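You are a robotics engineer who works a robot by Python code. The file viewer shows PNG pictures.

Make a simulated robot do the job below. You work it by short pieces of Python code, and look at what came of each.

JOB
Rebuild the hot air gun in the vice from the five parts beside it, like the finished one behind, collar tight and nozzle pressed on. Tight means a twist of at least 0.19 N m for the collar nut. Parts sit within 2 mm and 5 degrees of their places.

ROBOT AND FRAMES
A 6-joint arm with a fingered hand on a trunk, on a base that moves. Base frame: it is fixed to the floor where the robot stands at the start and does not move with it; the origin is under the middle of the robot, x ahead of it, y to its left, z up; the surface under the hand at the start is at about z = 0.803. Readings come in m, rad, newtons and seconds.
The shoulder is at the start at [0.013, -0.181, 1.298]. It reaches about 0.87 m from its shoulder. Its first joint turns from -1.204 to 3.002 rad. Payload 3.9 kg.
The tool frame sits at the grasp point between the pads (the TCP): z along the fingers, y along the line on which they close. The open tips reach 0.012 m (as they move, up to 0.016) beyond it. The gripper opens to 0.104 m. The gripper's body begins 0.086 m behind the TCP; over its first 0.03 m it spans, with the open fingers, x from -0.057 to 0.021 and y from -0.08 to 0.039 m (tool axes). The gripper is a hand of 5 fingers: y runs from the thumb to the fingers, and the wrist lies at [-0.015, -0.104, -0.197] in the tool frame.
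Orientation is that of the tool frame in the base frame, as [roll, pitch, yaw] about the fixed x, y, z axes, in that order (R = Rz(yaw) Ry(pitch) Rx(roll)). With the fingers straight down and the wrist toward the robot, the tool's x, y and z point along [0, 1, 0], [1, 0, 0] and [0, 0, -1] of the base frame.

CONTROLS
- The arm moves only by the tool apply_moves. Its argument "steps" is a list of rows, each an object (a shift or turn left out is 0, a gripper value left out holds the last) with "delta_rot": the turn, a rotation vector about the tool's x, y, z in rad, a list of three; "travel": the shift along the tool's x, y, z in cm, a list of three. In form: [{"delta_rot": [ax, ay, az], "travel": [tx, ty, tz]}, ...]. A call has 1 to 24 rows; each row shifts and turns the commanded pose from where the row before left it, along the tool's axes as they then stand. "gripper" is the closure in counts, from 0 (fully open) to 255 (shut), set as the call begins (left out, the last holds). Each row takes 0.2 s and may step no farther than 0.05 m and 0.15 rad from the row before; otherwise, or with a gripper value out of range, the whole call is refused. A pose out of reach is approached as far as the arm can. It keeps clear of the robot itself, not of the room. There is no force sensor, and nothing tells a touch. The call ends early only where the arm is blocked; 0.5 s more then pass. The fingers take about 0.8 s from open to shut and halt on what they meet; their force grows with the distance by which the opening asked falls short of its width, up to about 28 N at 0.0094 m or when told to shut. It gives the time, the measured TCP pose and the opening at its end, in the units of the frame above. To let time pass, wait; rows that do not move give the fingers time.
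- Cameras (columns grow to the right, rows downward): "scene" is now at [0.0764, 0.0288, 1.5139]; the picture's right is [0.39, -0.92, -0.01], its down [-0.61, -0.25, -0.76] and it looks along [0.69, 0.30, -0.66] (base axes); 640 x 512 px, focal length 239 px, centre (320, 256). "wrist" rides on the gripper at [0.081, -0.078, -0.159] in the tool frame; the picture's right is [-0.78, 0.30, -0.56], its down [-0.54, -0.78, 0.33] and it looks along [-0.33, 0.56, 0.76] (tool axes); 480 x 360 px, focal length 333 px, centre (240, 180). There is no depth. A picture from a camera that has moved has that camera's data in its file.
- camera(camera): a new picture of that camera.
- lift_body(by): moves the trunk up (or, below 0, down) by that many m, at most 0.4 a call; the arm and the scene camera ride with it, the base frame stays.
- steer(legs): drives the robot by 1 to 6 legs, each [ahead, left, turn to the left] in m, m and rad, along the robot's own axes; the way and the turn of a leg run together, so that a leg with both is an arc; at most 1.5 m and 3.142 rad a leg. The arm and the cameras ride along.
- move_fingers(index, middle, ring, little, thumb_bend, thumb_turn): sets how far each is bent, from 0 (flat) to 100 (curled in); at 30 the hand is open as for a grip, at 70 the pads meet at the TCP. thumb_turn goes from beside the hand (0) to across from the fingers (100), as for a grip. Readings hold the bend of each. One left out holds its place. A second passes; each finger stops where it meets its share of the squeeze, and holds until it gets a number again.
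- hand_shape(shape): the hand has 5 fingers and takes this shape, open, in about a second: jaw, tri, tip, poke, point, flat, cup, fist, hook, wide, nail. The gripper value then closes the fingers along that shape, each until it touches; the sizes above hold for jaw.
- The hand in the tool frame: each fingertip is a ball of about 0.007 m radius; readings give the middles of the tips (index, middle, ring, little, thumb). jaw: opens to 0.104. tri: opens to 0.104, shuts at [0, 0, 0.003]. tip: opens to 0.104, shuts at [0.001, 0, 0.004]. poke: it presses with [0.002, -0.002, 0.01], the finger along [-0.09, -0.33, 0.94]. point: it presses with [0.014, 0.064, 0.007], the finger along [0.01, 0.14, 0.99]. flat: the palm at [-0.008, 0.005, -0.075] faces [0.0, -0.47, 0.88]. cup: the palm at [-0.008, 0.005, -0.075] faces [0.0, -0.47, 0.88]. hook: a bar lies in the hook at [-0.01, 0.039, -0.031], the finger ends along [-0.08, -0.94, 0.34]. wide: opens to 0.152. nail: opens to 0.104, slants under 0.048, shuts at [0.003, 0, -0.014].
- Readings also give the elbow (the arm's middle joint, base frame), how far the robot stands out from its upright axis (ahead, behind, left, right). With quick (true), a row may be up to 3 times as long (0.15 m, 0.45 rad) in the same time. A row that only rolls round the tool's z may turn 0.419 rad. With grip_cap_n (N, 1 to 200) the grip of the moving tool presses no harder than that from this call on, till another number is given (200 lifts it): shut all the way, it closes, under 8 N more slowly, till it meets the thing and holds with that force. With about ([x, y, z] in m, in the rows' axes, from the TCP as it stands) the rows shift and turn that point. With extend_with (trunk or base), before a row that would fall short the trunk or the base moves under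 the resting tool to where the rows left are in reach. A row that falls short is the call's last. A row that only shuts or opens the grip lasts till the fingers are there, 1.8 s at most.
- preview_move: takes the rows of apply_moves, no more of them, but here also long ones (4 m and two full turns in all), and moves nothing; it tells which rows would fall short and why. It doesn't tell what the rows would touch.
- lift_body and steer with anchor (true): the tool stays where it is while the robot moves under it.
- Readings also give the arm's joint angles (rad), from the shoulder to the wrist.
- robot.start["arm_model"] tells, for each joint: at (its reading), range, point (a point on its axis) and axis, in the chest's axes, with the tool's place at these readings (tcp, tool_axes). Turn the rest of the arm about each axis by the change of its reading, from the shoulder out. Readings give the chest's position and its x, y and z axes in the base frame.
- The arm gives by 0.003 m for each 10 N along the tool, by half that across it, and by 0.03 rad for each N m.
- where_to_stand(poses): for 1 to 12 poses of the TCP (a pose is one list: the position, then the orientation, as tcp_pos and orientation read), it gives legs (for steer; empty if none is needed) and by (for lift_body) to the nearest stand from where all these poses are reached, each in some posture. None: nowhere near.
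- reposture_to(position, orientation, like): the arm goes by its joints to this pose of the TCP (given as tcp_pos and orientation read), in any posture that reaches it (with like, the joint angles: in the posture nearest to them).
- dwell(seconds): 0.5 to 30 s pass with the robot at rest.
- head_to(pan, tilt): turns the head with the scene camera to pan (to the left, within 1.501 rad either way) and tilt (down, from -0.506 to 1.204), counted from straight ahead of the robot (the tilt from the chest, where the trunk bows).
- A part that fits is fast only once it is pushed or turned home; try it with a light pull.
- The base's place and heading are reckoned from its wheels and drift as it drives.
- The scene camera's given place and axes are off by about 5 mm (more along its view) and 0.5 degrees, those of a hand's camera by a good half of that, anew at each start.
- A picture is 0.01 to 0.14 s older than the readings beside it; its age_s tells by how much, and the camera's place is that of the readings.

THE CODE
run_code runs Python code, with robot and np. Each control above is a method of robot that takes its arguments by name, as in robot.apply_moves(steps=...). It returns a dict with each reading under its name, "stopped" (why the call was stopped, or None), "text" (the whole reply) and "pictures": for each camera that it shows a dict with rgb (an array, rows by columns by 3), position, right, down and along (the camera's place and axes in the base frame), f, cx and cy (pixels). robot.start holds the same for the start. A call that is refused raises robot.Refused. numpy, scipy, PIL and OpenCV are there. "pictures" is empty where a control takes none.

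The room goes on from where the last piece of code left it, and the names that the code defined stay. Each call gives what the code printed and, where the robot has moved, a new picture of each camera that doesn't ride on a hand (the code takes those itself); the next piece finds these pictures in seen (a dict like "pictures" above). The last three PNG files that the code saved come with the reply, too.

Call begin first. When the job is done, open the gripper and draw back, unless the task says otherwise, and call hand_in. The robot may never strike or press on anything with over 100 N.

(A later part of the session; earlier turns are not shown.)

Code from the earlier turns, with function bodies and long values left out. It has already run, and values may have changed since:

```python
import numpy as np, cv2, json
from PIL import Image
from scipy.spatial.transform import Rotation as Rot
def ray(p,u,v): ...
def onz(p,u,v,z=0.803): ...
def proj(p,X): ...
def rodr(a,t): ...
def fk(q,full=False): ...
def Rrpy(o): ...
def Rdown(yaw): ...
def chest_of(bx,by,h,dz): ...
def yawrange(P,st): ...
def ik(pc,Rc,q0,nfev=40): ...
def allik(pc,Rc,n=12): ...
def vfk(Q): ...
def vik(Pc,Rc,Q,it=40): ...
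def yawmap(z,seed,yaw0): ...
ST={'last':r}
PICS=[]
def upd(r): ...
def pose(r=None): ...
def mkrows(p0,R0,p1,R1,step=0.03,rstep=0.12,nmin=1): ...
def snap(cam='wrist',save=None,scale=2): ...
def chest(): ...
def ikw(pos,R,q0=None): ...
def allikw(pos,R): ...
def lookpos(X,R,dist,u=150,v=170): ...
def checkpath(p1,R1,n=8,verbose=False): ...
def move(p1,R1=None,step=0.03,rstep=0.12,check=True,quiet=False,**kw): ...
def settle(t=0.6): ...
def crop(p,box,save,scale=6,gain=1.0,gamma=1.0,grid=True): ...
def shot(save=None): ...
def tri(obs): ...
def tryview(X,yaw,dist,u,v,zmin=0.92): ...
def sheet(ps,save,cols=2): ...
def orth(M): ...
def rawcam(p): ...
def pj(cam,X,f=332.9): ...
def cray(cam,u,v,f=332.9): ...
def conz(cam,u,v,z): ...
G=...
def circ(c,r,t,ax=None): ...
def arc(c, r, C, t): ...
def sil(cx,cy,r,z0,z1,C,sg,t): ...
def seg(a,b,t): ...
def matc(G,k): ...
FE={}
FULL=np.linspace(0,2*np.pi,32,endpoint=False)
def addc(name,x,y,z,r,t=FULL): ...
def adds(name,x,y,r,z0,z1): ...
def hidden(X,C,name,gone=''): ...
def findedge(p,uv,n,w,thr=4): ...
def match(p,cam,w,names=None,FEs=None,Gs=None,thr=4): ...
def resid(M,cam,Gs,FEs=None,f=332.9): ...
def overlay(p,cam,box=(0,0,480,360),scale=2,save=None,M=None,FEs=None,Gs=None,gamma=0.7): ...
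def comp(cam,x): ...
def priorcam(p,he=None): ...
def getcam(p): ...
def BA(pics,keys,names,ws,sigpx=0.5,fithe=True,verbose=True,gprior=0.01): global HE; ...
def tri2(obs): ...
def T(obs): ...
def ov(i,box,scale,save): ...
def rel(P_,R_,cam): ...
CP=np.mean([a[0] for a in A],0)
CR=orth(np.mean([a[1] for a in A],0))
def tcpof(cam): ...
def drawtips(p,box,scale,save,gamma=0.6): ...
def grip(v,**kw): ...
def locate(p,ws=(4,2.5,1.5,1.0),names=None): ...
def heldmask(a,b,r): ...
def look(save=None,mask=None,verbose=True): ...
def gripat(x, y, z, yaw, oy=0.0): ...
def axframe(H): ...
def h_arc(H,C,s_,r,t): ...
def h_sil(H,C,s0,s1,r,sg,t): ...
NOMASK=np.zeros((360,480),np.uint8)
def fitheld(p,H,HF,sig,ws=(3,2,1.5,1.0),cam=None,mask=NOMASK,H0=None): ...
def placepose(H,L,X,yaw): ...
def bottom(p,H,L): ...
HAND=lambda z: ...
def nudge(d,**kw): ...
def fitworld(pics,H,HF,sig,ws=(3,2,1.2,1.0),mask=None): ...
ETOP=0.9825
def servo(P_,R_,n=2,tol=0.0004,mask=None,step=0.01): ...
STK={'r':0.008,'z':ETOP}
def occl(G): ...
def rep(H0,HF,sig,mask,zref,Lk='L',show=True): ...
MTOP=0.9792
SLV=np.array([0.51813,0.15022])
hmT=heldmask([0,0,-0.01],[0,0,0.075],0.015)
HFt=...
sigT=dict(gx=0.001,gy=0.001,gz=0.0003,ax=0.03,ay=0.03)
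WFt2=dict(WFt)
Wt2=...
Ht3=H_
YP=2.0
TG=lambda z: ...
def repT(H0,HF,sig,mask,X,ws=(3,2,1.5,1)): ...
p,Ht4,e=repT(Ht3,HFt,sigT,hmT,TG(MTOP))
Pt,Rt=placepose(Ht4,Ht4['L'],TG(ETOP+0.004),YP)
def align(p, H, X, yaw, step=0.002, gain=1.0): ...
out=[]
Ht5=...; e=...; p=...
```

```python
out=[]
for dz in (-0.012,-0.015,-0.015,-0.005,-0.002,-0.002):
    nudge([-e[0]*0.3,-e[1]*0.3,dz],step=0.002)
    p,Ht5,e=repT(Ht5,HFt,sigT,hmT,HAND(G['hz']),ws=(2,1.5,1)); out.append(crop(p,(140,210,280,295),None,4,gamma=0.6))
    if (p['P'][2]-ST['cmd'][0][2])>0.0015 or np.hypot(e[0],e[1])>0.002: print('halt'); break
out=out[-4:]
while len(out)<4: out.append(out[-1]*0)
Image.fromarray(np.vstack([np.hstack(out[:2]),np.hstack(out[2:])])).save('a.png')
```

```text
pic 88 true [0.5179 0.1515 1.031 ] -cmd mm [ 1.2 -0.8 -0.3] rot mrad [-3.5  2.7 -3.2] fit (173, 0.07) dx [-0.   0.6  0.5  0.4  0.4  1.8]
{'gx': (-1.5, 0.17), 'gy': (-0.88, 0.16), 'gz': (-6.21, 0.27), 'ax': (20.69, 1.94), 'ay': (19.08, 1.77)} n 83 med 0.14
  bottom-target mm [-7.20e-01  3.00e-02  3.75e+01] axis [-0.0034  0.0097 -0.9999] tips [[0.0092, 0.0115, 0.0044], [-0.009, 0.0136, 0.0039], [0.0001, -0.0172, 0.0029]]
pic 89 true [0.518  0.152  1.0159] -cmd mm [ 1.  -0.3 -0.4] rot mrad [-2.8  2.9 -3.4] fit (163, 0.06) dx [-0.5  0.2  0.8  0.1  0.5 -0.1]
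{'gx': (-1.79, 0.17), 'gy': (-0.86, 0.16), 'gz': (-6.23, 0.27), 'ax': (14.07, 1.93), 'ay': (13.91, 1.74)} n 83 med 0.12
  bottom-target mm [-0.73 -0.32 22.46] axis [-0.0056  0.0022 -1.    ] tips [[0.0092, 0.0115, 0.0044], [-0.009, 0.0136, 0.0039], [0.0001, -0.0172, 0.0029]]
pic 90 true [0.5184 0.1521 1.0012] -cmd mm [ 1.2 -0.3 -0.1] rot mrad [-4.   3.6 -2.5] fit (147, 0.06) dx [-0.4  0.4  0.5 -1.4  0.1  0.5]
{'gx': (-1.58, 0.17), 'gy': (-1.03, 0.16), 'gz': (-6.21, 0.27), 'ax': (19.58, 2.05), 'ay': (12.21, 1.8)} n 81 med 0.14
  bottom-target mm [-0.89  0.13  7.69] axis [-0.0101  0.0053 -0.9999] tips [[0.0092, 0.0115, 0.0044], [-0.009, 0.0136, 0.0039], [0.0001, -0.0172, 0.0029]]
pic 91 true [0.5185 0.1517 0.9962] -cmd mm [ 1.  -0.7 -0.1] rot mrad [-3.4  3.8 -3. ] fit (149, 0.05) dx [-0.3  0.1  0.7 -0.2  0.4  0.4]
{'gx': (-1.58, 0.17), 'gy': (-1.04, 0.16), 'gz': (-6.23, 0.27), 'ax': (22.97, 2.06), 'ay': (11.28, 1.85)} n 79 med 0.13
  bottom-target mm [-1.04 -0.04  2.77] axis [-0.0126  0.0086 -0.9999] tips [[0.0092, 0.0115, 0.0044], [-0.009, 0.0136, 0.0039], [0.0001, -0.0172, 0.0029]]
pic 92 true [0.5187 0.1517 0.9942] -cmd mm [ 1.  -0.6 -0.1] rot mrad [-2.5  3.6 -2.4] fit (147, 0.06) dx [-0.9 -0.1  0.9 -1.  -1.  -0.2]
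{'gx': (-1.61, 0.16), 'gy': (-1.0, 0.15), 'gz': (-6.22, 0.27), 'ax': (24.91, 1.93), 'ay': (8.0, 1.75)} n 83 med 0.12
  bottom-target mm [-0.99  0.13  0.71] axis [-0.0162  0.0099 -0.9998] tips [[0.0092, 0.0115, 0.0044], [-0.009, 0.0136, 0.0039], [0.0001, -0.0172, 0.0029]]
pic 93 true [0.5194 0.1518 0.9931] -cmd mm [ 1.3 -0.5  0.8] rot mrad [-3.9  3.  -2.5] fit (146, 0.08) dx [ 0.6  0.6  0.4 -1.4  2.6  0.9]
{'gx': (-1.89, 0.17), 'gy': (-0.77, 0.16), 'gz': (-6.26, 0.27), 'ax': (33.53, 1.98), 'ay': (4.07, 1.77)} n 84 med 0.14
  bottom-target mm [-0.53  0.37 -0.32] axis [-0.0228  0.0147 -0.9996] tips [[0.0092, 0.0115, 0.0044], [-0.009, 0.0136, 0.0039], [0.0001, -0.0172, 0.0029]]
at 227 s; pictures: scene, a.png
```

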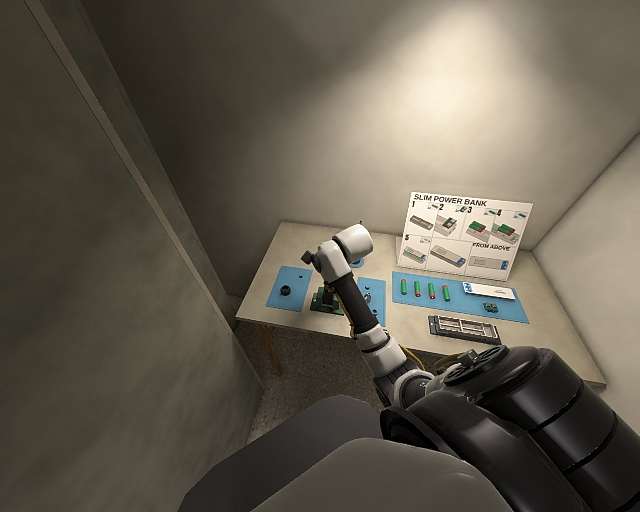

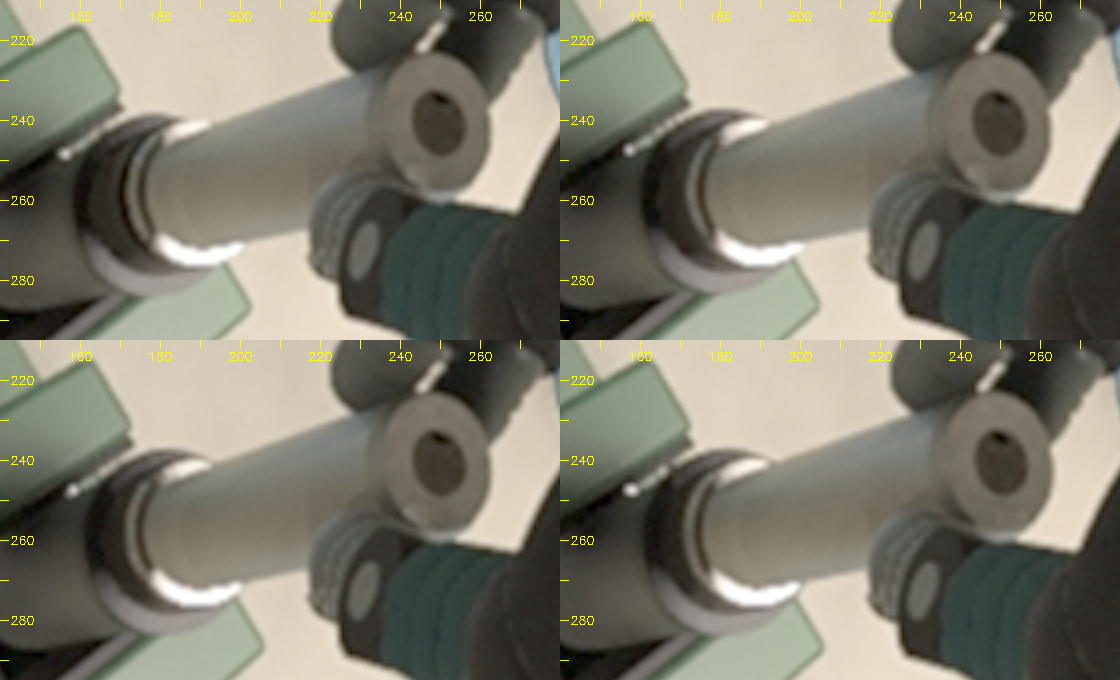

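```python
nudge([-0.001,0.0006,-0.0007],step=0.001)
p,Ht5,e=repT(Ht5,HFt,sigT,hmT,HAND(G['hz']),ws=(2,1.5,1))
grip(175); grip(150)
TTOP=G['hz']+0.0776; STK.update(r=0.013,z=TTOP); FE.pop('h_out')
move([0.5175,0.150,1.03],Rdown(2.0),step=0.01,quiet=True)
EP=[look()]
for yaw,dx in((1.4,(-0.015,-0.02)),(2.8,(0.03,-0.02))):
    move([0.5183+dx[0],0.15+dx[1],1.03],Rdown(yaw),quiet=True); EP.append(look())
W=dict(Wt2); W.update(gx=G['hx'],gy=G['hy'],gz=TTOP)
W1,Ms=fitworld(EP,W,WFt2,dict(gx=.002,gy=.002,gz=.003,ax=.03,ay=.03),mask=NOMASK,ws=(2,1.5,1,1))
o=[overlay(p,getcam(p),(120,180,240,290),4,None,M,WFt2,W1) for p,M in zip(EP,Ms)]
Image.fromarray(np.hstack(o)).save('b.png')
```

```text
pic 94 true [0.5184 0.1526 0.9923] -cmd mm [ 1.3 -0.3  0.7] rot mrad [-3.9  1.4 -3.4] fit (147, 0.07) dx [ 0.4  0.1 -0.5  1.6 -0.4 -0.5]
{'gx': (-1.83, 0.17), 'gy': (-0.8, 0.16), 'gz': (-6.32, 0.27), 'ax': (21.31, 1.93), 'ay': (8.31, 1.81)} n 78 med 0.13
  bottom-target mm [-0.78  0.5  -1.05] axis [-0.0122  0.0054 -0.9999] tips [[0.0092, 0.0115, 0.0044], [-0.009, 0.0136, 0.0039], [0.0001, -0.0172, 0.0029]]
pic 95 true [0.5199 0.149  1.0291] -cmd mm [ 2.4 -1.  -0.9] rot mrad [ 3.6 -2.5 -3.1] fit (159, 0.06) dx [ 0.8  0.4 -0.4 -0.5  1.4 -0.2]
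pic 96 true [0.5039 0.1282 1.0297] -cmd mm [ 0.6 -1.8 -0.3] rot mrad [ 0.3  0.  -1.8] fit (122, 0.04) dx [-0.2  0.6 -0.2 -0.9  0.5 -1.2]
pic 97 true [0.5504 0.13   1.0289] -cmd mm [ 2.1 -0.  -1.1] rot mrad [-2.5  0.6 -1.8] fit (122, 0.09) dx [ 0.2 -0.2 -0.7  0.   1.7  0.2]
{'gx': (517.71, 0.06), 'gy': (150.99, 0.04), 'gz': (1000.01, 0.1), 'ax': (4.08, 1.04), 'ay': (0.57, 0.96)} n 284 med 0.17
at 238 s; pictures: scene, b.png
```

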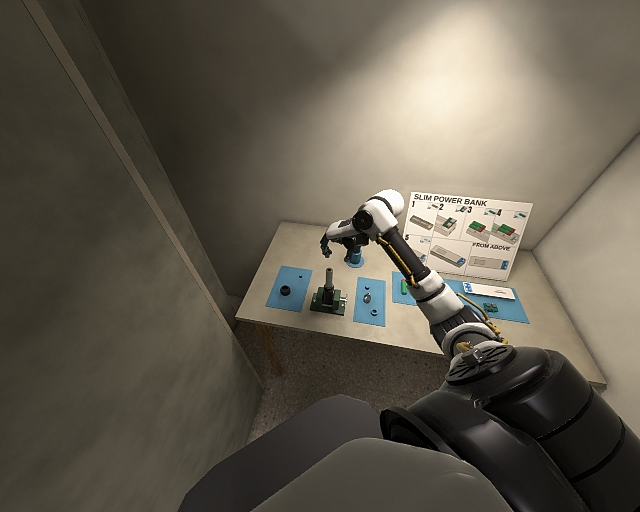

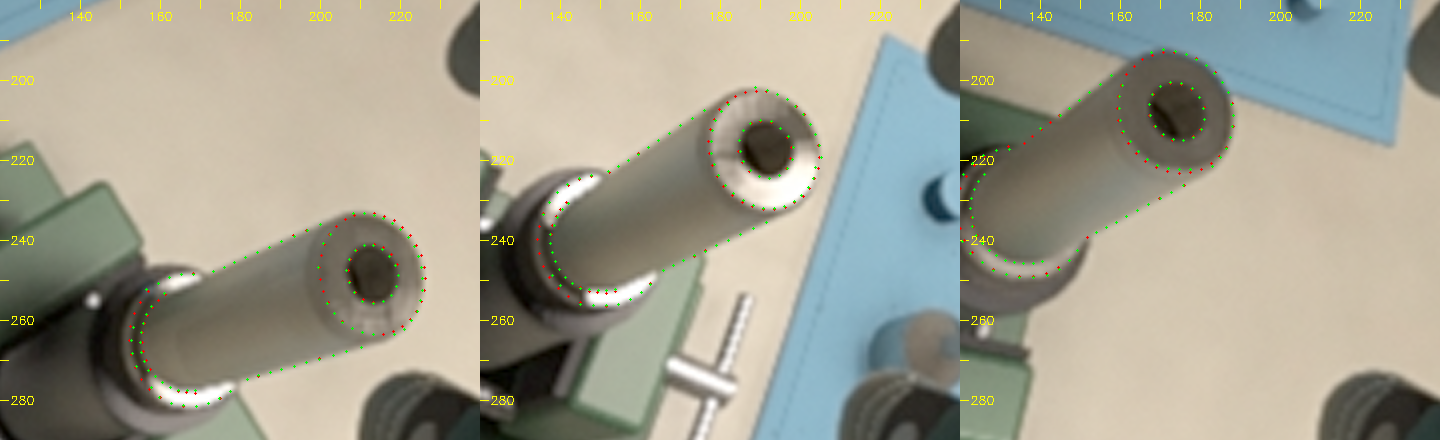

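```python
TUBE=np.array([W1['gx'],W1['gy']]); TTOP=1.000
move([0.58,0.22,1.04],Rdown(2.4),quiet=True)
move([0.57,0.30,0.95],Rdown(2.4),quiet=True)
grip(100)
CPs=[]
for yaw in (2.8,1.8,2.3):
    Pg,Rg=gripat(G['cx'],G['cy'],0.828+0.03,yaw,0.0)
    try: move(Pg,Rg,quiet=True); CPs.append(look())
    except Exception as e: print(e)
o=[crop(p,(160,205,260,295),None,5,gamma=0.5) for p in CPs]
Image.fromarray(np.hstack(o)).save('a.png')
crop(PICS[11],(85,15,150,80),'b.png',12,gamma=0.5);
```

```text
pic 98 true [0.5602 0.3171 0.8615] -cmd mm [1.6 1.3 0. ] rot mrad [-2.7 -3.4 -0.6] fit (41, 0.04) dx [ 0.2  0.1  0.1 -0.1  0.7 -0.3]
pic 99 true [0.56   0.3156 0.86  ] -cmd mm [ 1.3 -0.2 -1.5] rot mrad [ 0.6 -0.3  2.4] fit (50, 0.1) dx [ 0.9  0.2  0.8 -1.3  2.3  0.7]
pic 100 true [0.5606 0.315  0.8611] -cmd mm [ 1.9 -0.7 -0.4] rot mrad [-3.3  1.9 -5.6] fit (39, 0.14) dx [-0.1  0.3 -0.1 -1.2 -0.   0.8]
at 249 s; pictures: scene, a.png, b.png
```

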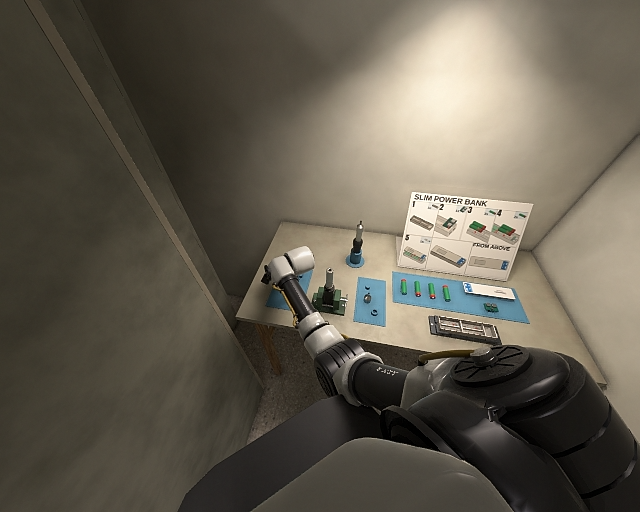

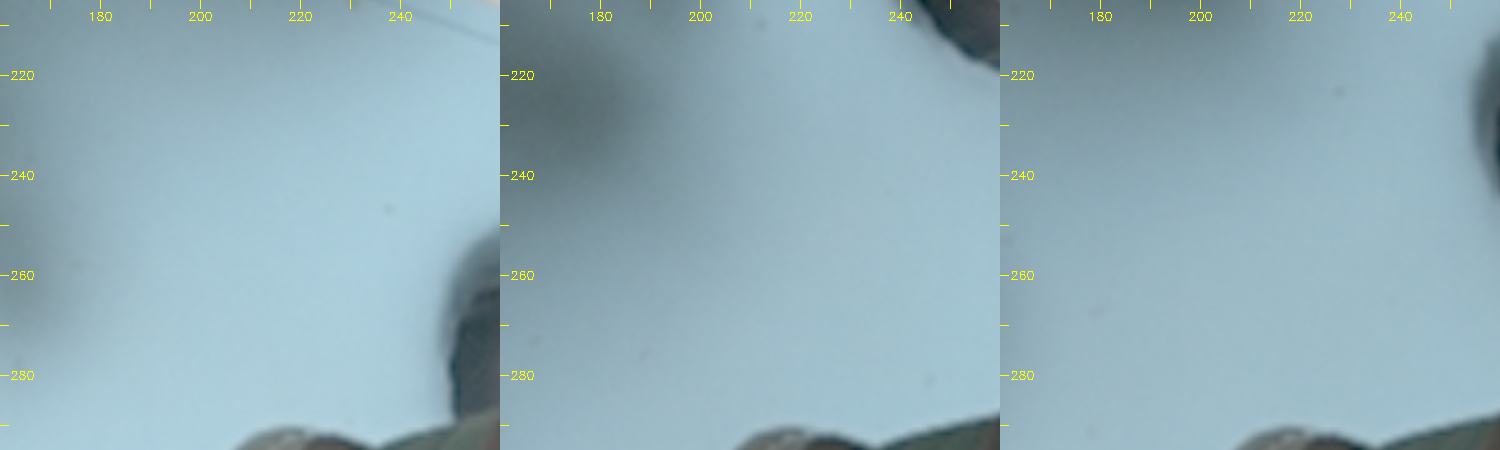

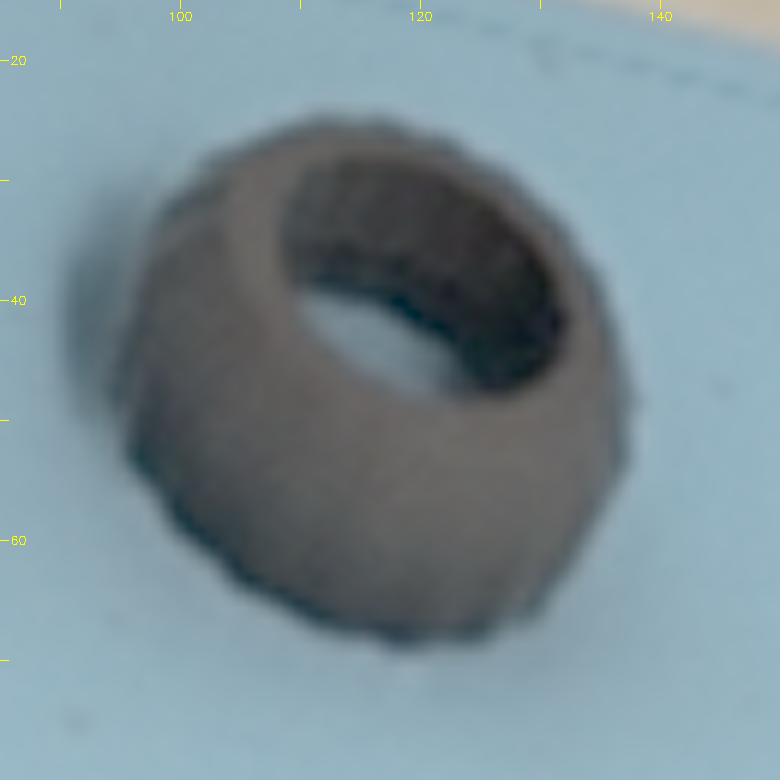

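```python
o=[overlay(p,getcam(p),(0,0,480,360),1,None,p['M']) for p in CPs+[PICS[97]]]
Image.fromarray(np.vstack([np.hstack(o[:2]),np.hstack(o[2:])])).save('a.png')
print(G['cx'],G['cy'],G['cz'])
sheet([PICS[i] for i in (43,45,47,49,55,56,69,80)],'b.png')
```

```text
0.558679835441672 0.31578392201839145 0.8276285729223978
at 249 s; pictures: a.png, b.png
```

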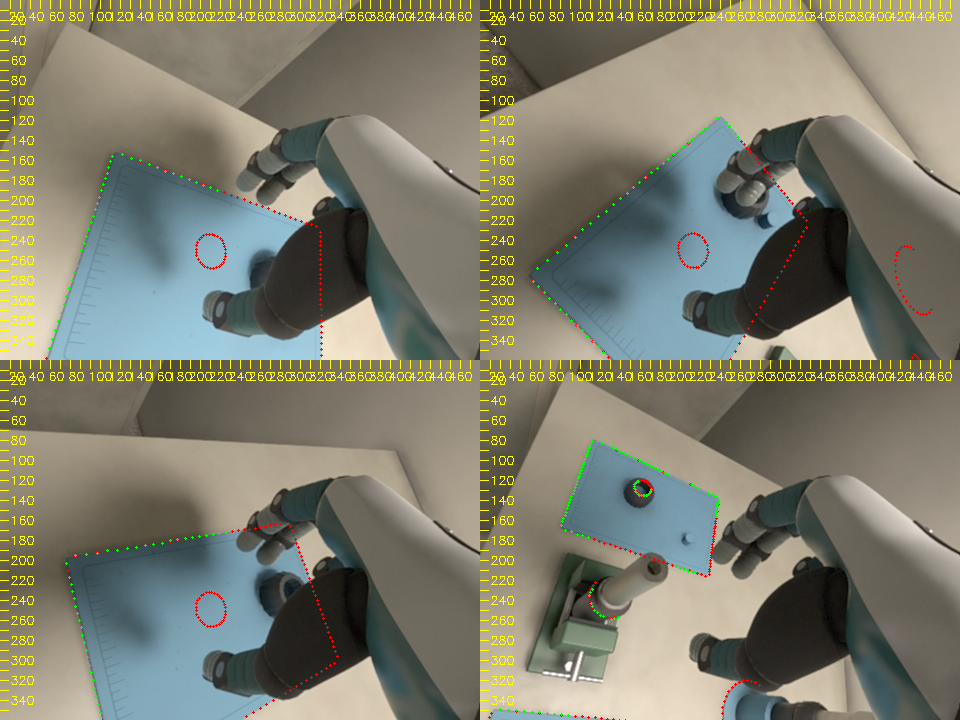

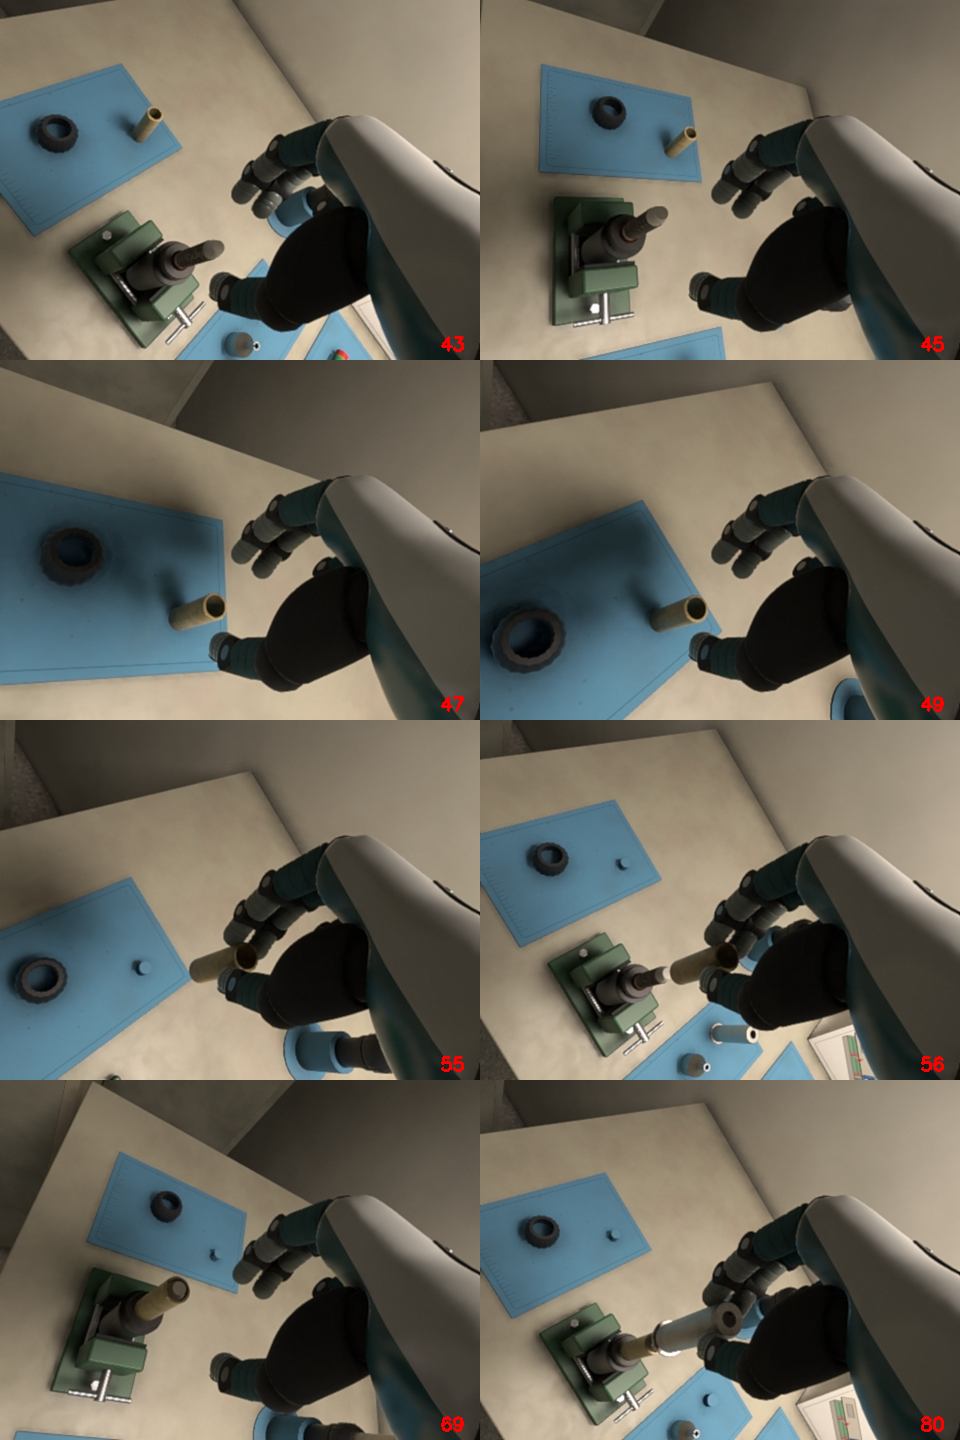

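```python
ST['gone']='emtc'
move([0.575,0.28,0.93],Rdown(2.3),quiet=True); pA=look()
move([0.61,0.27,0.90],Rdown(2.3),quiet=True); pB=look()
Image.fromarray(np.hstack([crop(p,(0,60,300,360),None,2,gamma=0.6) for p in (pA,pB)])).save('a.png')
sc=snap('scene'); crop(sc,(255,205,405,335),'b.png',7,grid=False);
```

```text
pic 101 true [0.5769 0.2791 0.9292] -cmd mm [ 1.9 -0.9 -0.8] rot mrad [-2.   2.9  1.1] fit (75, 0.07) dx [ 0.3  0.3 -0.6 -0.3 -0.1 -1.3]
pic 102 true [0.6109 0.2697 0.8988] -cmd mm [ 0.9 -0.3 -1.2] rot mrad [-2.8  1.3  1.9] fit (48, 0.04) dx [ 0.5  0.  -0.5 -0.1  0.6 -0.2]
at 252 s; pictures: scene, a.png, b.png
```

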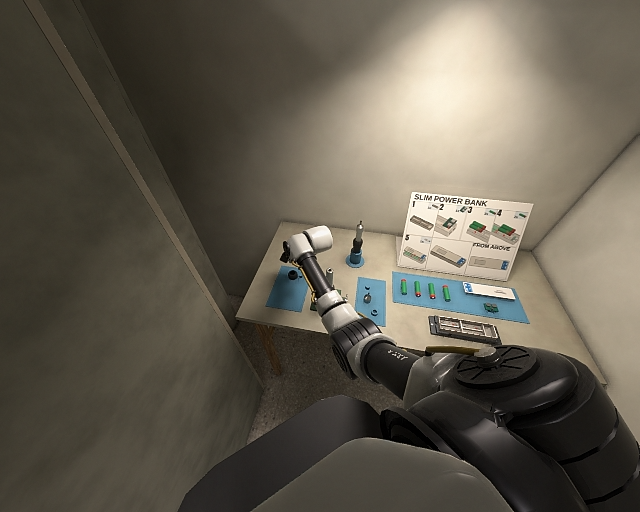

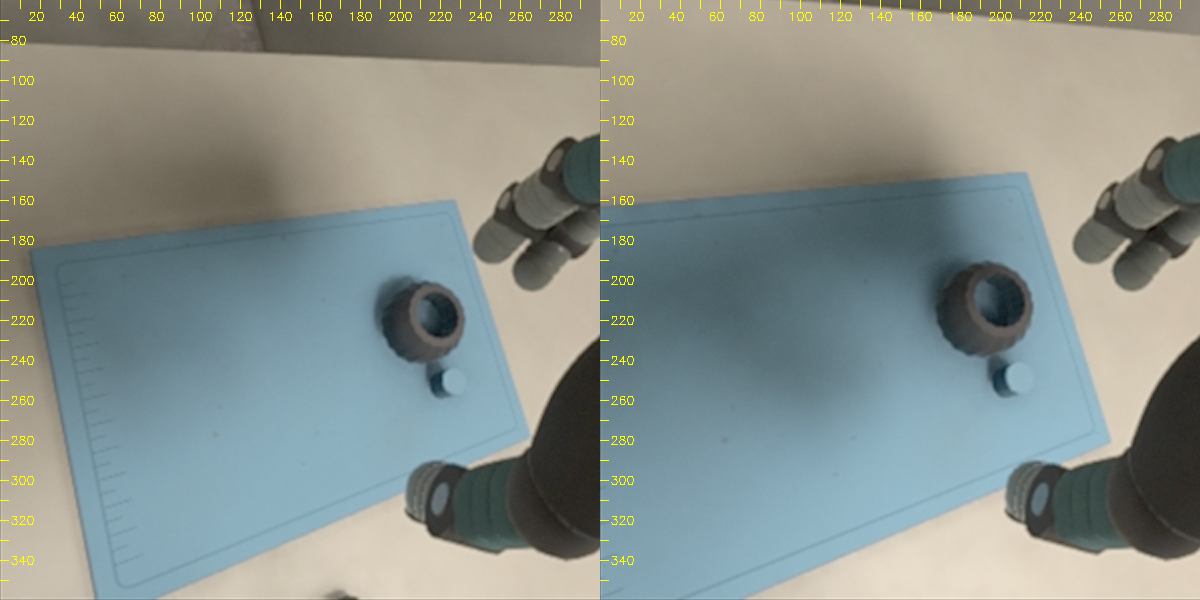

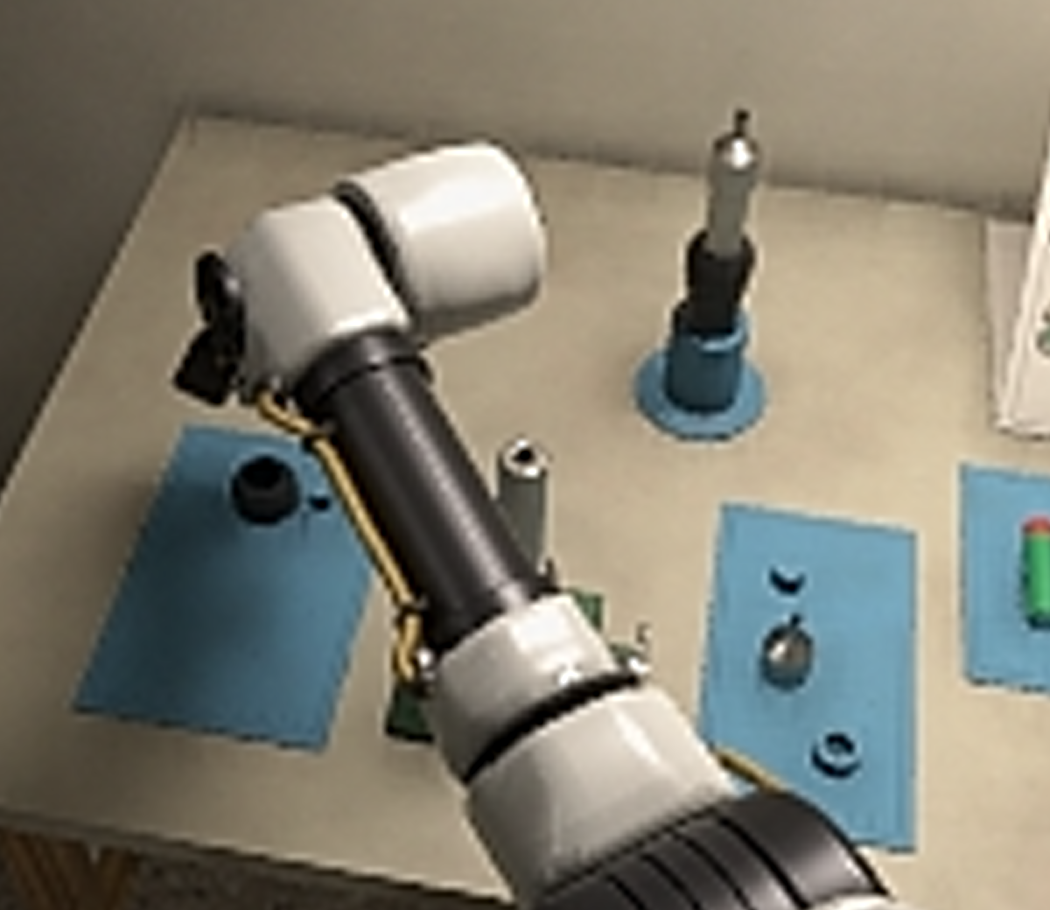

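```python
X=T([(pA,218,216),(pB,201,209)])
def armclear(pos,R,q0=None,q=None,top=1.0):
    if q is None: q,e=ikw(pos,R,q0)
    c,Rc=chest(); pp,RR,pts,axs=fk(np.array(q),True); pts=[c+Rc@x for x in pts]
    a4=Rc@axs[4]; Wp=pts[4]+a4*((pts[5]-pts[4])@a4)
    line=np.vstack([seg(pts[3],pts[4],np.linspace(0,1,8)),seg(pts[4],Wp,np.linspace(0,1,20)),seg(Wp,pts[5],np.linspace(0,1,5)),seg(pts[5],c+Rc@pp+Rc@RR@np.array([-0.015,-0.03,-0.11]),np.linspace(0,1,10))])
    st=np.array([[G['hx'],G['hy'],z] for z in np.linspace(0.85,top,16)])
    D=np.linalg.norm(line[:,None]-st[None],axis=2); i=np.unravel_index(D.argmin(),D.shape)
    return round(D.min(),3),line[i[0]].round(3),'elbow',pts[3].round(3),np.round(q,2)
for i in (52,98,99,100,101,102): print(i,armclear(None,None,q=PICS[i]['q']))
for yaw in (1.6,1.8,2.0,2.3,2.6): print(yaw,armclear([X[0],X[1],0.818],Rdown(yaw)))
```

```text
[0.6487 0.3037 0.8067] [[0.0, -0.0], [-0.0, 0.0]]
52 (np.float64(0.089), array([0.551, 0.217, 1.049]), 'elbow', array([0.256, 0.099, 1.086]), array([ 0.58,  0.03,  0.  ,  0.98, -0.09, -0.92,  0.19]))
98 (np.float64(0.09), array([0.536, 0.215, 1.061]), 'elbow', array([0.248, 0.093, 1.078]), array([ 0.54,  0.03,  0.  ,  1.15,  0.42, -1.18, -0.7 ]))
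99 (np.float64(0.139), array([0.5  , 0.288, 1.01 ]), 'elbow', array([0.188, 0.132, 1.065]), array([ 0.45, -0.17,  0.  ,  1.13, -0.46, -1.  ,  0.52]))
100 (np.float64(0.106), array([0.502, 0.248, 1.04 ]), 'elbow', array([0.207, 0.107, 1.062]), array([ 0.45, -0.07,  0.  ,  1.22,  0.  , -1.04, -0.12]))
101 (np.float64(0.112), array([0.543, 0.234, 1.07 ]), 'elbow', array([0.225, 0.085, 1.062]), array([ 0.46,  0.01,  0.  ,  1.45,  0.1 , -1.26, -0.13]))
102 (np.float64(0.098), array([0.565, 0.214, 1.058]), 'elbow', array([0.25 , 0.079, 1.075]), array([ 0.52,  0.07,  0.  ,  1.24,  0.16, -1.13, -0.17]))
1.6 (np.float64(0.135), array([0.541, 0.283, 1.017]), 'elbow', array([0.307, 0.163, 1.174]), array([ 0.94, -0.04,  0.  ,  0.05, -0.75, -0.55,  1.16]))
1.8 (np.float64(0.12), array([0.55 , 0.265, 1.015]), 'elbow', array([0.303, 0.153, 1.16 ]), array([ 0.88, -0.03,  0.  ,  0.19, -0.5 , -0.52,  0.75]))
2.0 (np.float64(0.106), array([0.56 , 0.247, 1.015]), 'elbow', array([0.301, 0.143, 1.149]), array([ 0.85, -0.  ,  0.  ,  0.33, -0.2 , -0.54,  0.31]))
2.3 (np.float64(0.095), array([0.579, 0.222, 1.016]), 'elbow', array([0.324, 0.138, 1.175]), array([ 0.94,  0.05,  0.  ,  0.23,  0.25, -0.54, -0.33]))
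2.6 (np.float64(0.094), array([0.594, 0.202, 1.02 ]), 'elbow', array([0.334, 0.125, 1.178]), array([ 0.95,  0.1 ,  0.  ,  0.28,  0.55, -0.69, -0.82]))
at 252 s; pictures: none, as the robot has not moved
```

```python
X=conz(getcam(pB),201,209,0.828); print(X,conz(getcam(pA),218,216,0.828))
G['cx'],G['cy']=X[0],X[1]
CPs=[pA,pB]
for yaw,d in ((1.7,[-0.01,0,0]),(2.8,[-0.005,-0.01,0]),(2.1,[0,0,-0.02])):
    Pg,Rg=gripat(G['cx'],G['cy'],0.828+0.05,yaw,0.0); Pg=Pg+d
    try: print(armclear(Pg,Rg)); move(Pg,Rg,quiet=True); CPs.append(look())
    except Exception as e: print(e)
W=dict(gx=G['cx'],gy=G['cy'],gz=0.828,ax=0.,ay=0.,ri=0.0113,rt=0.0145,R=0.0195,L=-0.0225,Ls=-0.010)
WFc={'in':(lambda H,C,t:h_arc(H,C,0,H['ri'],t),FULL),'out':(lambda H,C,t:h_arc(H,C,0,H['rt'],t),np.linspace(-1.3,1.3,14)),'bot':(lambda H,C,t:h_arc(H,C,H['L'],H['R'],t),np.linspace(-1.4,1.4,30)),'sh':(lambda H,C,t:h_arc(H,C,H['Ls'],H['R'],t),np.linspace(1.7,4.6,30))}
Wc,Ms=fitworld(CPs,W,WFc,dict(gx=.002,gy=.002,gz=.003,ri=.001,rt=.002,R=.002,L=.002,Ls=.004),mask=NOMASK,ws=(3,2,1.5,1.2))
o=[]
for p,M in list(zip(CPs,Ms))[1:]:
    u=pj(getcam(p),[G['cx'],G['cy'],0.818])[0][0].astype(int); o.append(overlay(p,getcam(p),(u[0]-38,u[1]-38,u[0]+38,u[1]+38),7,None,M,WFc,Wc,gamma=0.5))
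while len(o)<4:o.append(o[0]*0)
Image.fromarray(np.vstack([np.hstack(o[:2]),np.hstack(o[2:])])).save('a.png')
```

```text
[0.63572424 0.30163803 0.828     ] [0.63453309 0.3025097  0.828     ]
(np.float64(0.139), array([0.557, 0.278, 1.04 ]), 'elbow', array([0.249, 0.136, 1.099]), array([ 0.64, -0.07,  0.  ,  0.89, -0.42, -0.98,  0.64]))
pic 104 true [0.6269 0.3013 0.8805] -cmd mm [ 1.1 -0.4 -1. ] rot mrad [ 0.5 -3.7 -1.9] fit (36, 0.12) dx [-0.2 -0.4 -0.1  0.1  0.1  1.4]
(np.float64(0.115), array([0.498, 0.19 , 1.107]), 'elbow', array([0.316, 0.095, 1.136]), array([ 0.79,  0.14,  0.  ,  0.78,  0.57, -1.11, -0.84]))
pic 105 true [0.6319 0.2908 0.8806] -cmd mm [ 1.2 -0.9 -0.9] rot mrad [ 0.1  0.3 -1. ] fit (49, 0.08) dx [ 0.1  0.4 -0.5 -0.2  0.  -1.6]
(np.float64(0.109), array([0.553, 0.236, 1.059]), 'elbow', array([0.269, 0.118, 1.104]), array([ 0.66,  0.  ,  0.  ,  0.85, -0.05, -0.86,  0.09]))
pic 106 true [0.6374 0.301  0.8603] -cmd mm [ 1.7 -0.7 -1.2] rot mrad [ 3.6 -1.4  1.7] fit (27, 0.23) dx [-0.5  0.7 -0.  -1.1 -1.5 -1. ]
{'gx': (635.85, 0.07), 'gy': (301.04, 0.03), 'gz': (826.49, 0.14), 'ri': (11.21, 0.03), 'rt': (15.19, 0.05), 'R': (18.55, 0.07), 'L': (-22.95, 0.23), 'Ls': (-6.04, 0.18)} n 497 med 0.25
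at 259 s; pictures: scene, a.png
```

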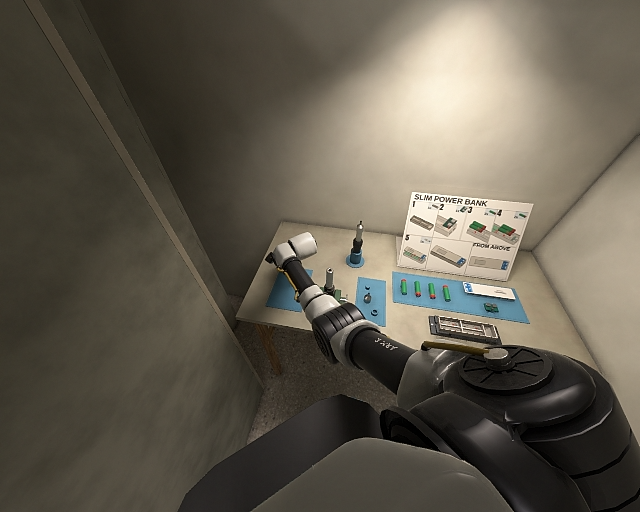

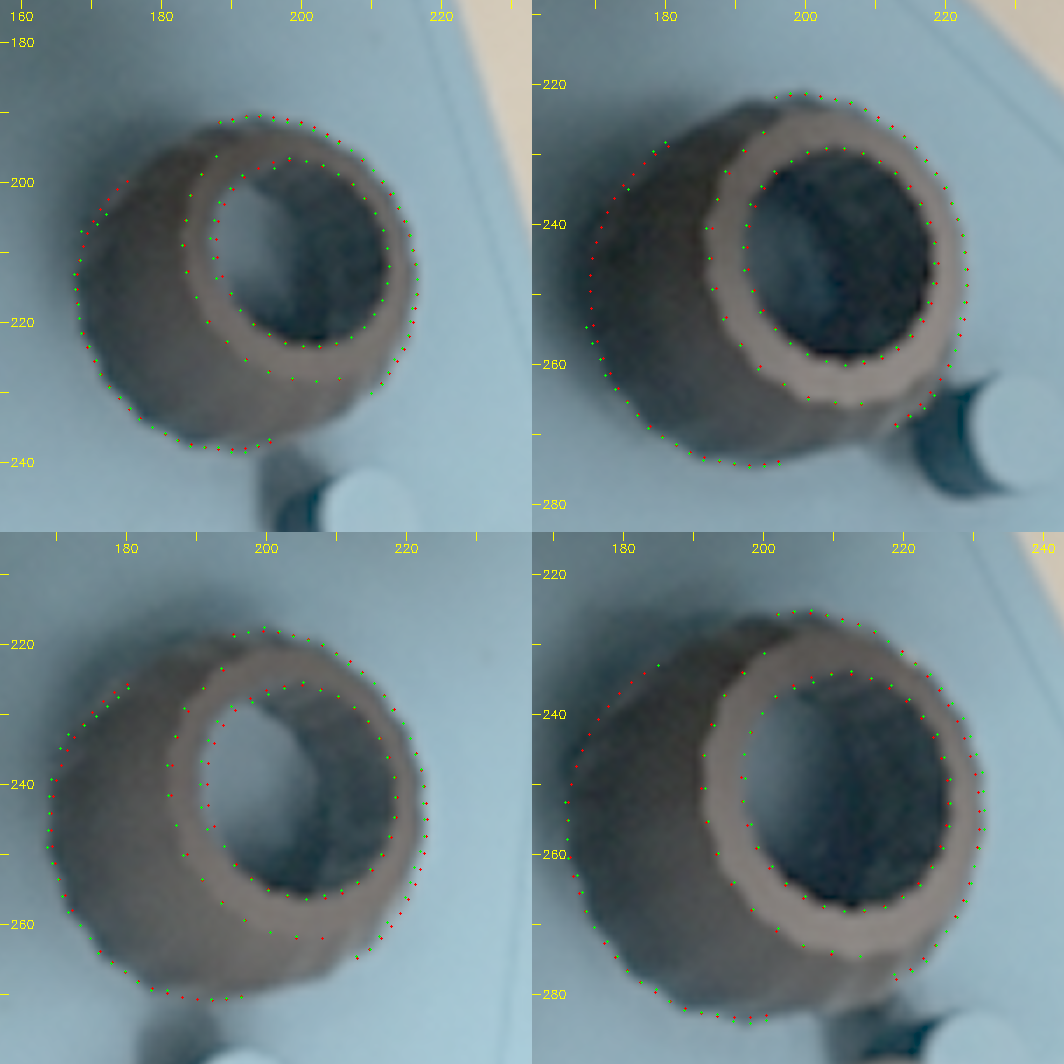

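```python
G.update(cx=Wc['gx'],cy=Wc['gy'],cz=Wc['gz'],ci=Wc['ri']); ST['gone']='emt'
OPOLY=np.array([[200,360],[203,290],[250,280],[262,245],[240,195],[240,150],[280,125],[335,108],[375,108],[440,150],[480,180],[480,360]],np.int32)
OMASK=np.zeros((360,480),np.uint8); cv2.fillPoly(OMASK,[OPOLY],1)
YC=2.05
Pg,Rg=gripat(G['cx'],G['cy'],0.8155,YC,0.0005)
print(armclear(Pg,Rg), robot.preview_move(steps=mkrows(*ST['cmd'],Pg,Rg))['text'])
ST['off']=np.array([-0.0015,0.0006,0.001])
p=servo(Pg+[0,0,0.012],Rg,n=1,mask=OMASK); ST['off']=0
nudge([0,0,-0.012],step=0.004); p=look(mask=OMASK); print((p['P']-Pg)*1000)
overlay(p,getcam(p),(160,160,310,320),6,'a.png',p['M'],gamma=0.5);
```

```text
(np.float64(0.095), array([0.55 , 0.239, 1.016]), 'elbow', array([0.279, 0.128, 1.119]), array([ 0.73, -0.  ,  0.  ,  0.58, -0.12, -0.66,  0.19])) every row is in reach
fingertips at the last pose, as now bent (base frame): [[0.666, 0.325, 0.814], [0.675, 0.31, 0.814], [0.642, 0.275, 0.874], [0.646, 0.264, 0.88], [0.602, 0.282, 0.815]]
pic 107 true [0.6361 0.3014 0.8307] -cmd mm [ 2.2 -0.  -1.3] rot mrad [-0.3  1.9  5. ] fit (56, 0.19) dx [-0.5 -0.   1.   1.1 -0.4 -1.1]
pic 108 true [0.6355 0.301  0.8307] -cmd mm [ 2.3  0.1 -1.6] rot mrad [-0.6  1.7  5.3] fit (53, 0.17) dx [-0.6 -0.1  0.9  1.4 -0.7 -1.2]
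servo err mm [-0.11 -0.16  0.34]
pic 109 true [0.6346 0.3002 0.8188] -cmd mm [ 1.4 -0.7 -1.5] rot mrad [-0.2  1.3  5.1] fit (41, 0.06) dx [ 0.  -1.   0.4  2.2 -0.1 -0.6]
[-0.83783195 -0.64699866 -0.21058365]
at 263 s; pictures: scene, a.png
```

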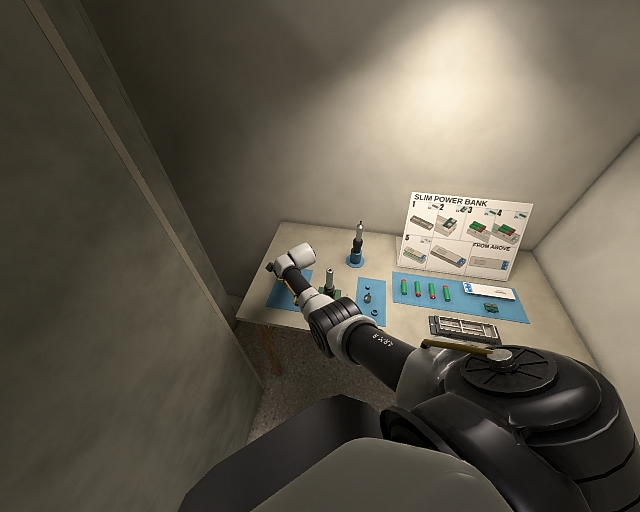

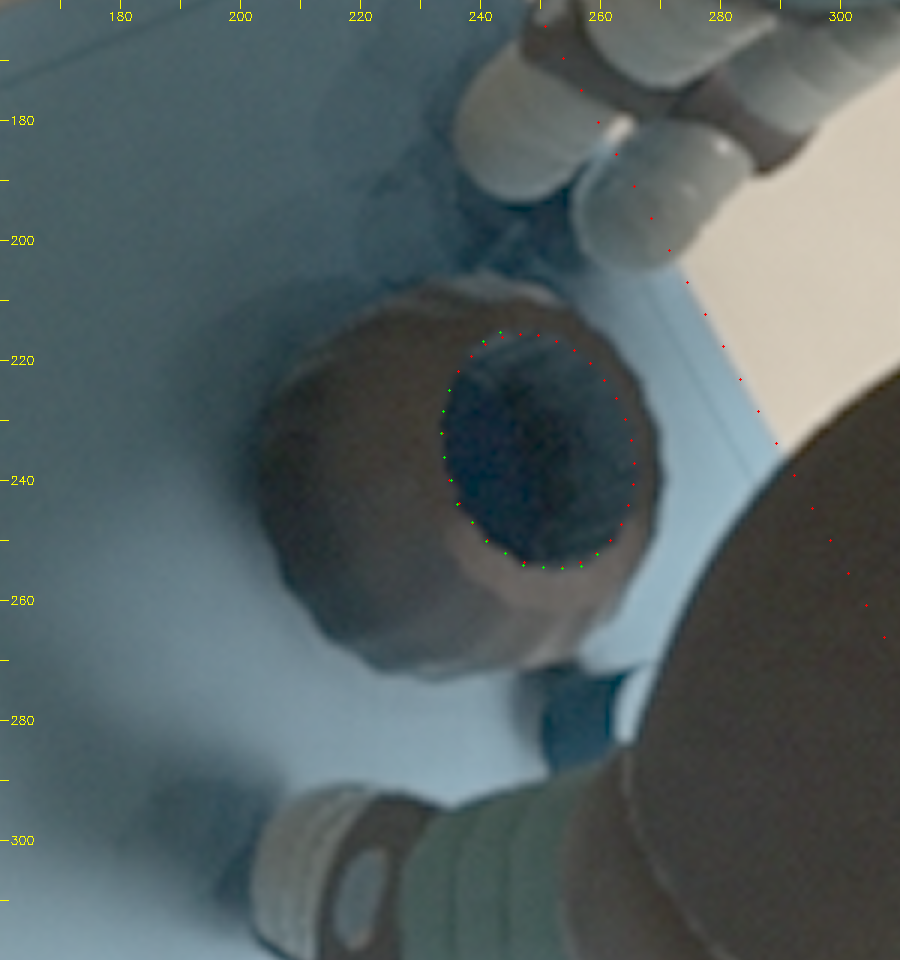

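```python
nudge([0.0006,0.0005,0.0]); grip(140)
r=grip(255,grip_cap_n=7); r=settle(1.0); print(r['opening'],r['fingertips'])
ST['gone']='emtc'
hmC=heldmask([0,0,-0.008],[0,0,0.014],0.021)
pc0=look(mask=hmC)
g0=pc0['RT'].T@(np.array([Wc['gx'],Wc['gy'],Wc['gz']])-pc0['P']); a0=pc0['RT'].T@np.array([0,0,-1.]); print(g0,a0)
Hc=dict(gx=g0[0],gy=g0[1],gz=g0[2],ax=a0[0],ay=a0[1],L=0.0225,ri=0.0112,rt=0.0151,R=0.0186)
HFc={'in':(lambda H,C,t:h_arc(H,C,0,H['ri'],t),FULL),'out':(lambda H,C,t:h_arc(H,C,0,H['rt'],t),np.linspace(-1.3,1.3,14)),'bot':(lambda H,C,t:h_arc(H,C,H['L'],H['R'],t),np.linspace(-1.1,1.1,30))}
sigC=dict(gx=0.001,gy=0.001,gz=0.0005,ax=0.03,ay=0.03)
Hc1,M=fitheld(pc0,Hc,HFc,sigC,ws=(3,2,1.5,1)); o1=overlay(pc0,(CP,CR),(190,185,290,285),6,None,M,HFc,Hc1,gamma=0.5)
nudge([0,0,0.03],step=0.008); move([0.62,0.27,0.96],quiet=True)
pc1=look(mask=hmC); Hc2,M=fitheld(pc1,Hc1,HFc,sigC,ws=(3,2,1.5,1)); o2=overlay(pc1,(CP,CR),(190,185,290,285),6,None,M,HFc,Hc2,gamma=0.5)
print(ST['last']['fingertips'])
Image.fromarray(np.hstack([o1,o2])).save('a.png')
```

```text
0.0321 [[0.0086, 0.0224, 0.0041], [-0.009, 0.0231, 0.0032], [-0.0252, -0.0056, -0.0649], [-0.0378, -0.0063, -0.0693], [-0.0003, -0.0229, 0.0033]]
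pic 110 true [0.6349 0.3007 0.8189] -cmd mm [ 1.1 -0.6 -1.4] rot mrad [-0.9  1.3  4.6] fit (24, 0.06) dx [-0.2 -0.4 -0.1  1.2 -0.5 -0.4]
[-0.00015279  0.00096416 -0.00756156] [2.23259828e-04 1.53848115e-03 9.99998792e-01]
{'gx': (-0.03, 0.24), 'gy': (1.42, 0.2), 'gz': (-7.77, 0.45), 'ax': (-11.25, 12.21), 'ay': (-45.06, 10.14)} n 32 med 0.22
pic 111 true [0.6202 0.2692 0.9607] -cmd mm [ 0.2 -0.8  0.7] rot mrad [ 0.8  1.5 -4.6] fit (58, 0.04) dx [-0.7 -0.1 -0.3 -0.2 -2.6  0.5]
{'gx': (0.42, 0.21), 'gy': (1.6, 0.2), 'gz': (-8.38, 0.41), 'ax': (-50.29, 6.9), 'ay': (-13.05, 7.51)} n 60 med 0.39
[[0.0086, 0.0224, 0.0041], [-0.009, 0.0231, 0.0032], [-0.0248, -0.0056, -0.0663], [-0.0373, -0.0062, -0.071], [-0.0003, -0.0229, 0.0033]]
at 271 s; pictures: scene, a.png
```

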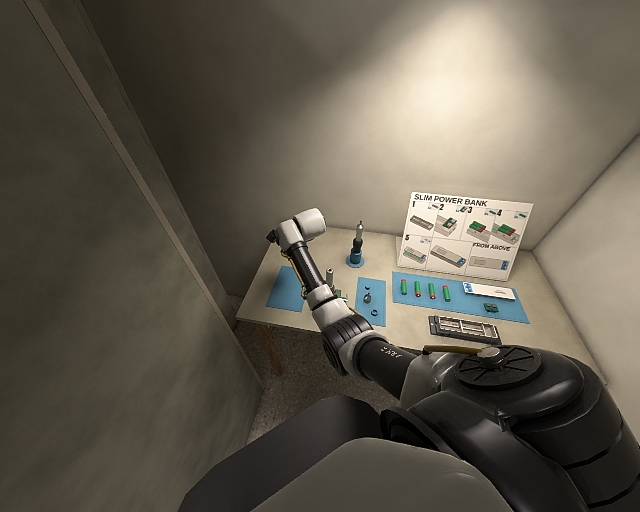

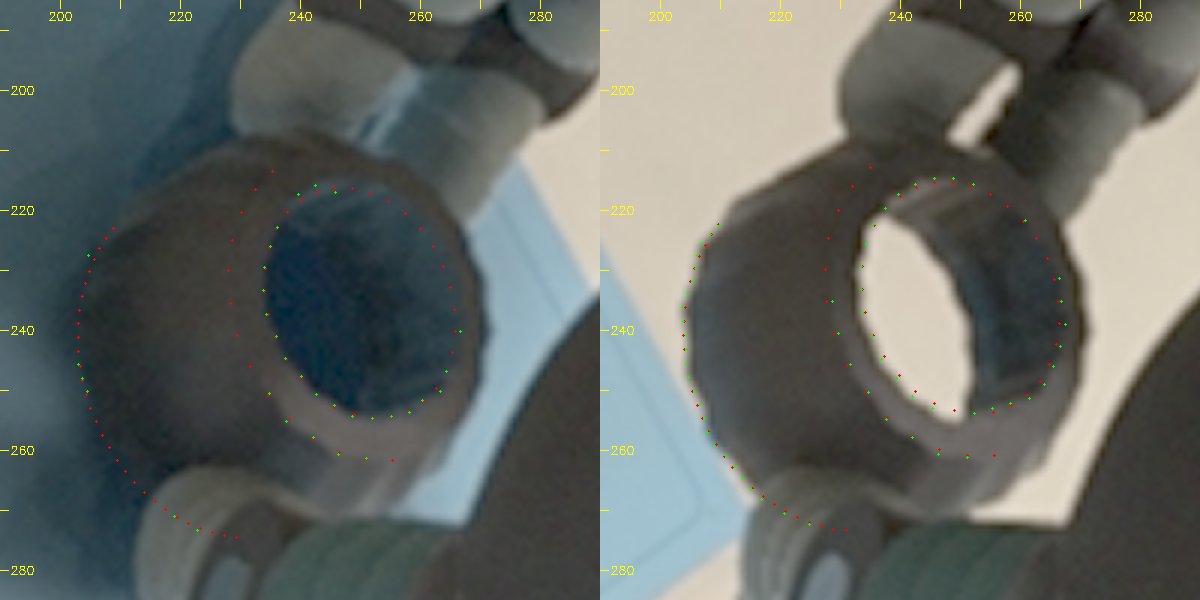

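```python
Hc['ri']=0.0116; Hc['gy']=0.0009
HFc['lo']=(lambda H,C,t:h_arc(H,C,H['L'],H['rb'],t),np.pi+np.linspace(-0.7,0.7,14)); Hc['rb']=0.0143
HFc['lo2']=(lambda H,C,t:h_arc(H,C,H['Lh'],H['ri'],t),np.pi+np.linspace(-0.9,0.9,14)); Hc['Lh']=0.010
HFc2={k:v for k,v in HFc.items() if k not in('lo','lo2','out')}
Hc2,M=fitheld(pc1,Hc,HFc2,dict(gx=.001,gy=.001,gz=.0004,ax=.005,ay=.005,ri=.001,R=.001,L=.001),ws=(2,1.5,1,1))
overlay(pc1,(CP,CR),(190,185,290,285),10,'a.png',M,HFc,Hc2,gamma=0.5);
```

```text
{'gx': (-0.29, 0.22), 'gy': (1.82, 0.22), 'gz': (-7.65, 0.38), 'ax': (-1.92, 4.64), 'ay': (-1.02, 4.6), 'ri': (11.79, 0.07), 'R': (18.39, 0.26), 'L': (22.58, 0.53)} n 54 med 0.23
at 271 s; pictures: a.png
```

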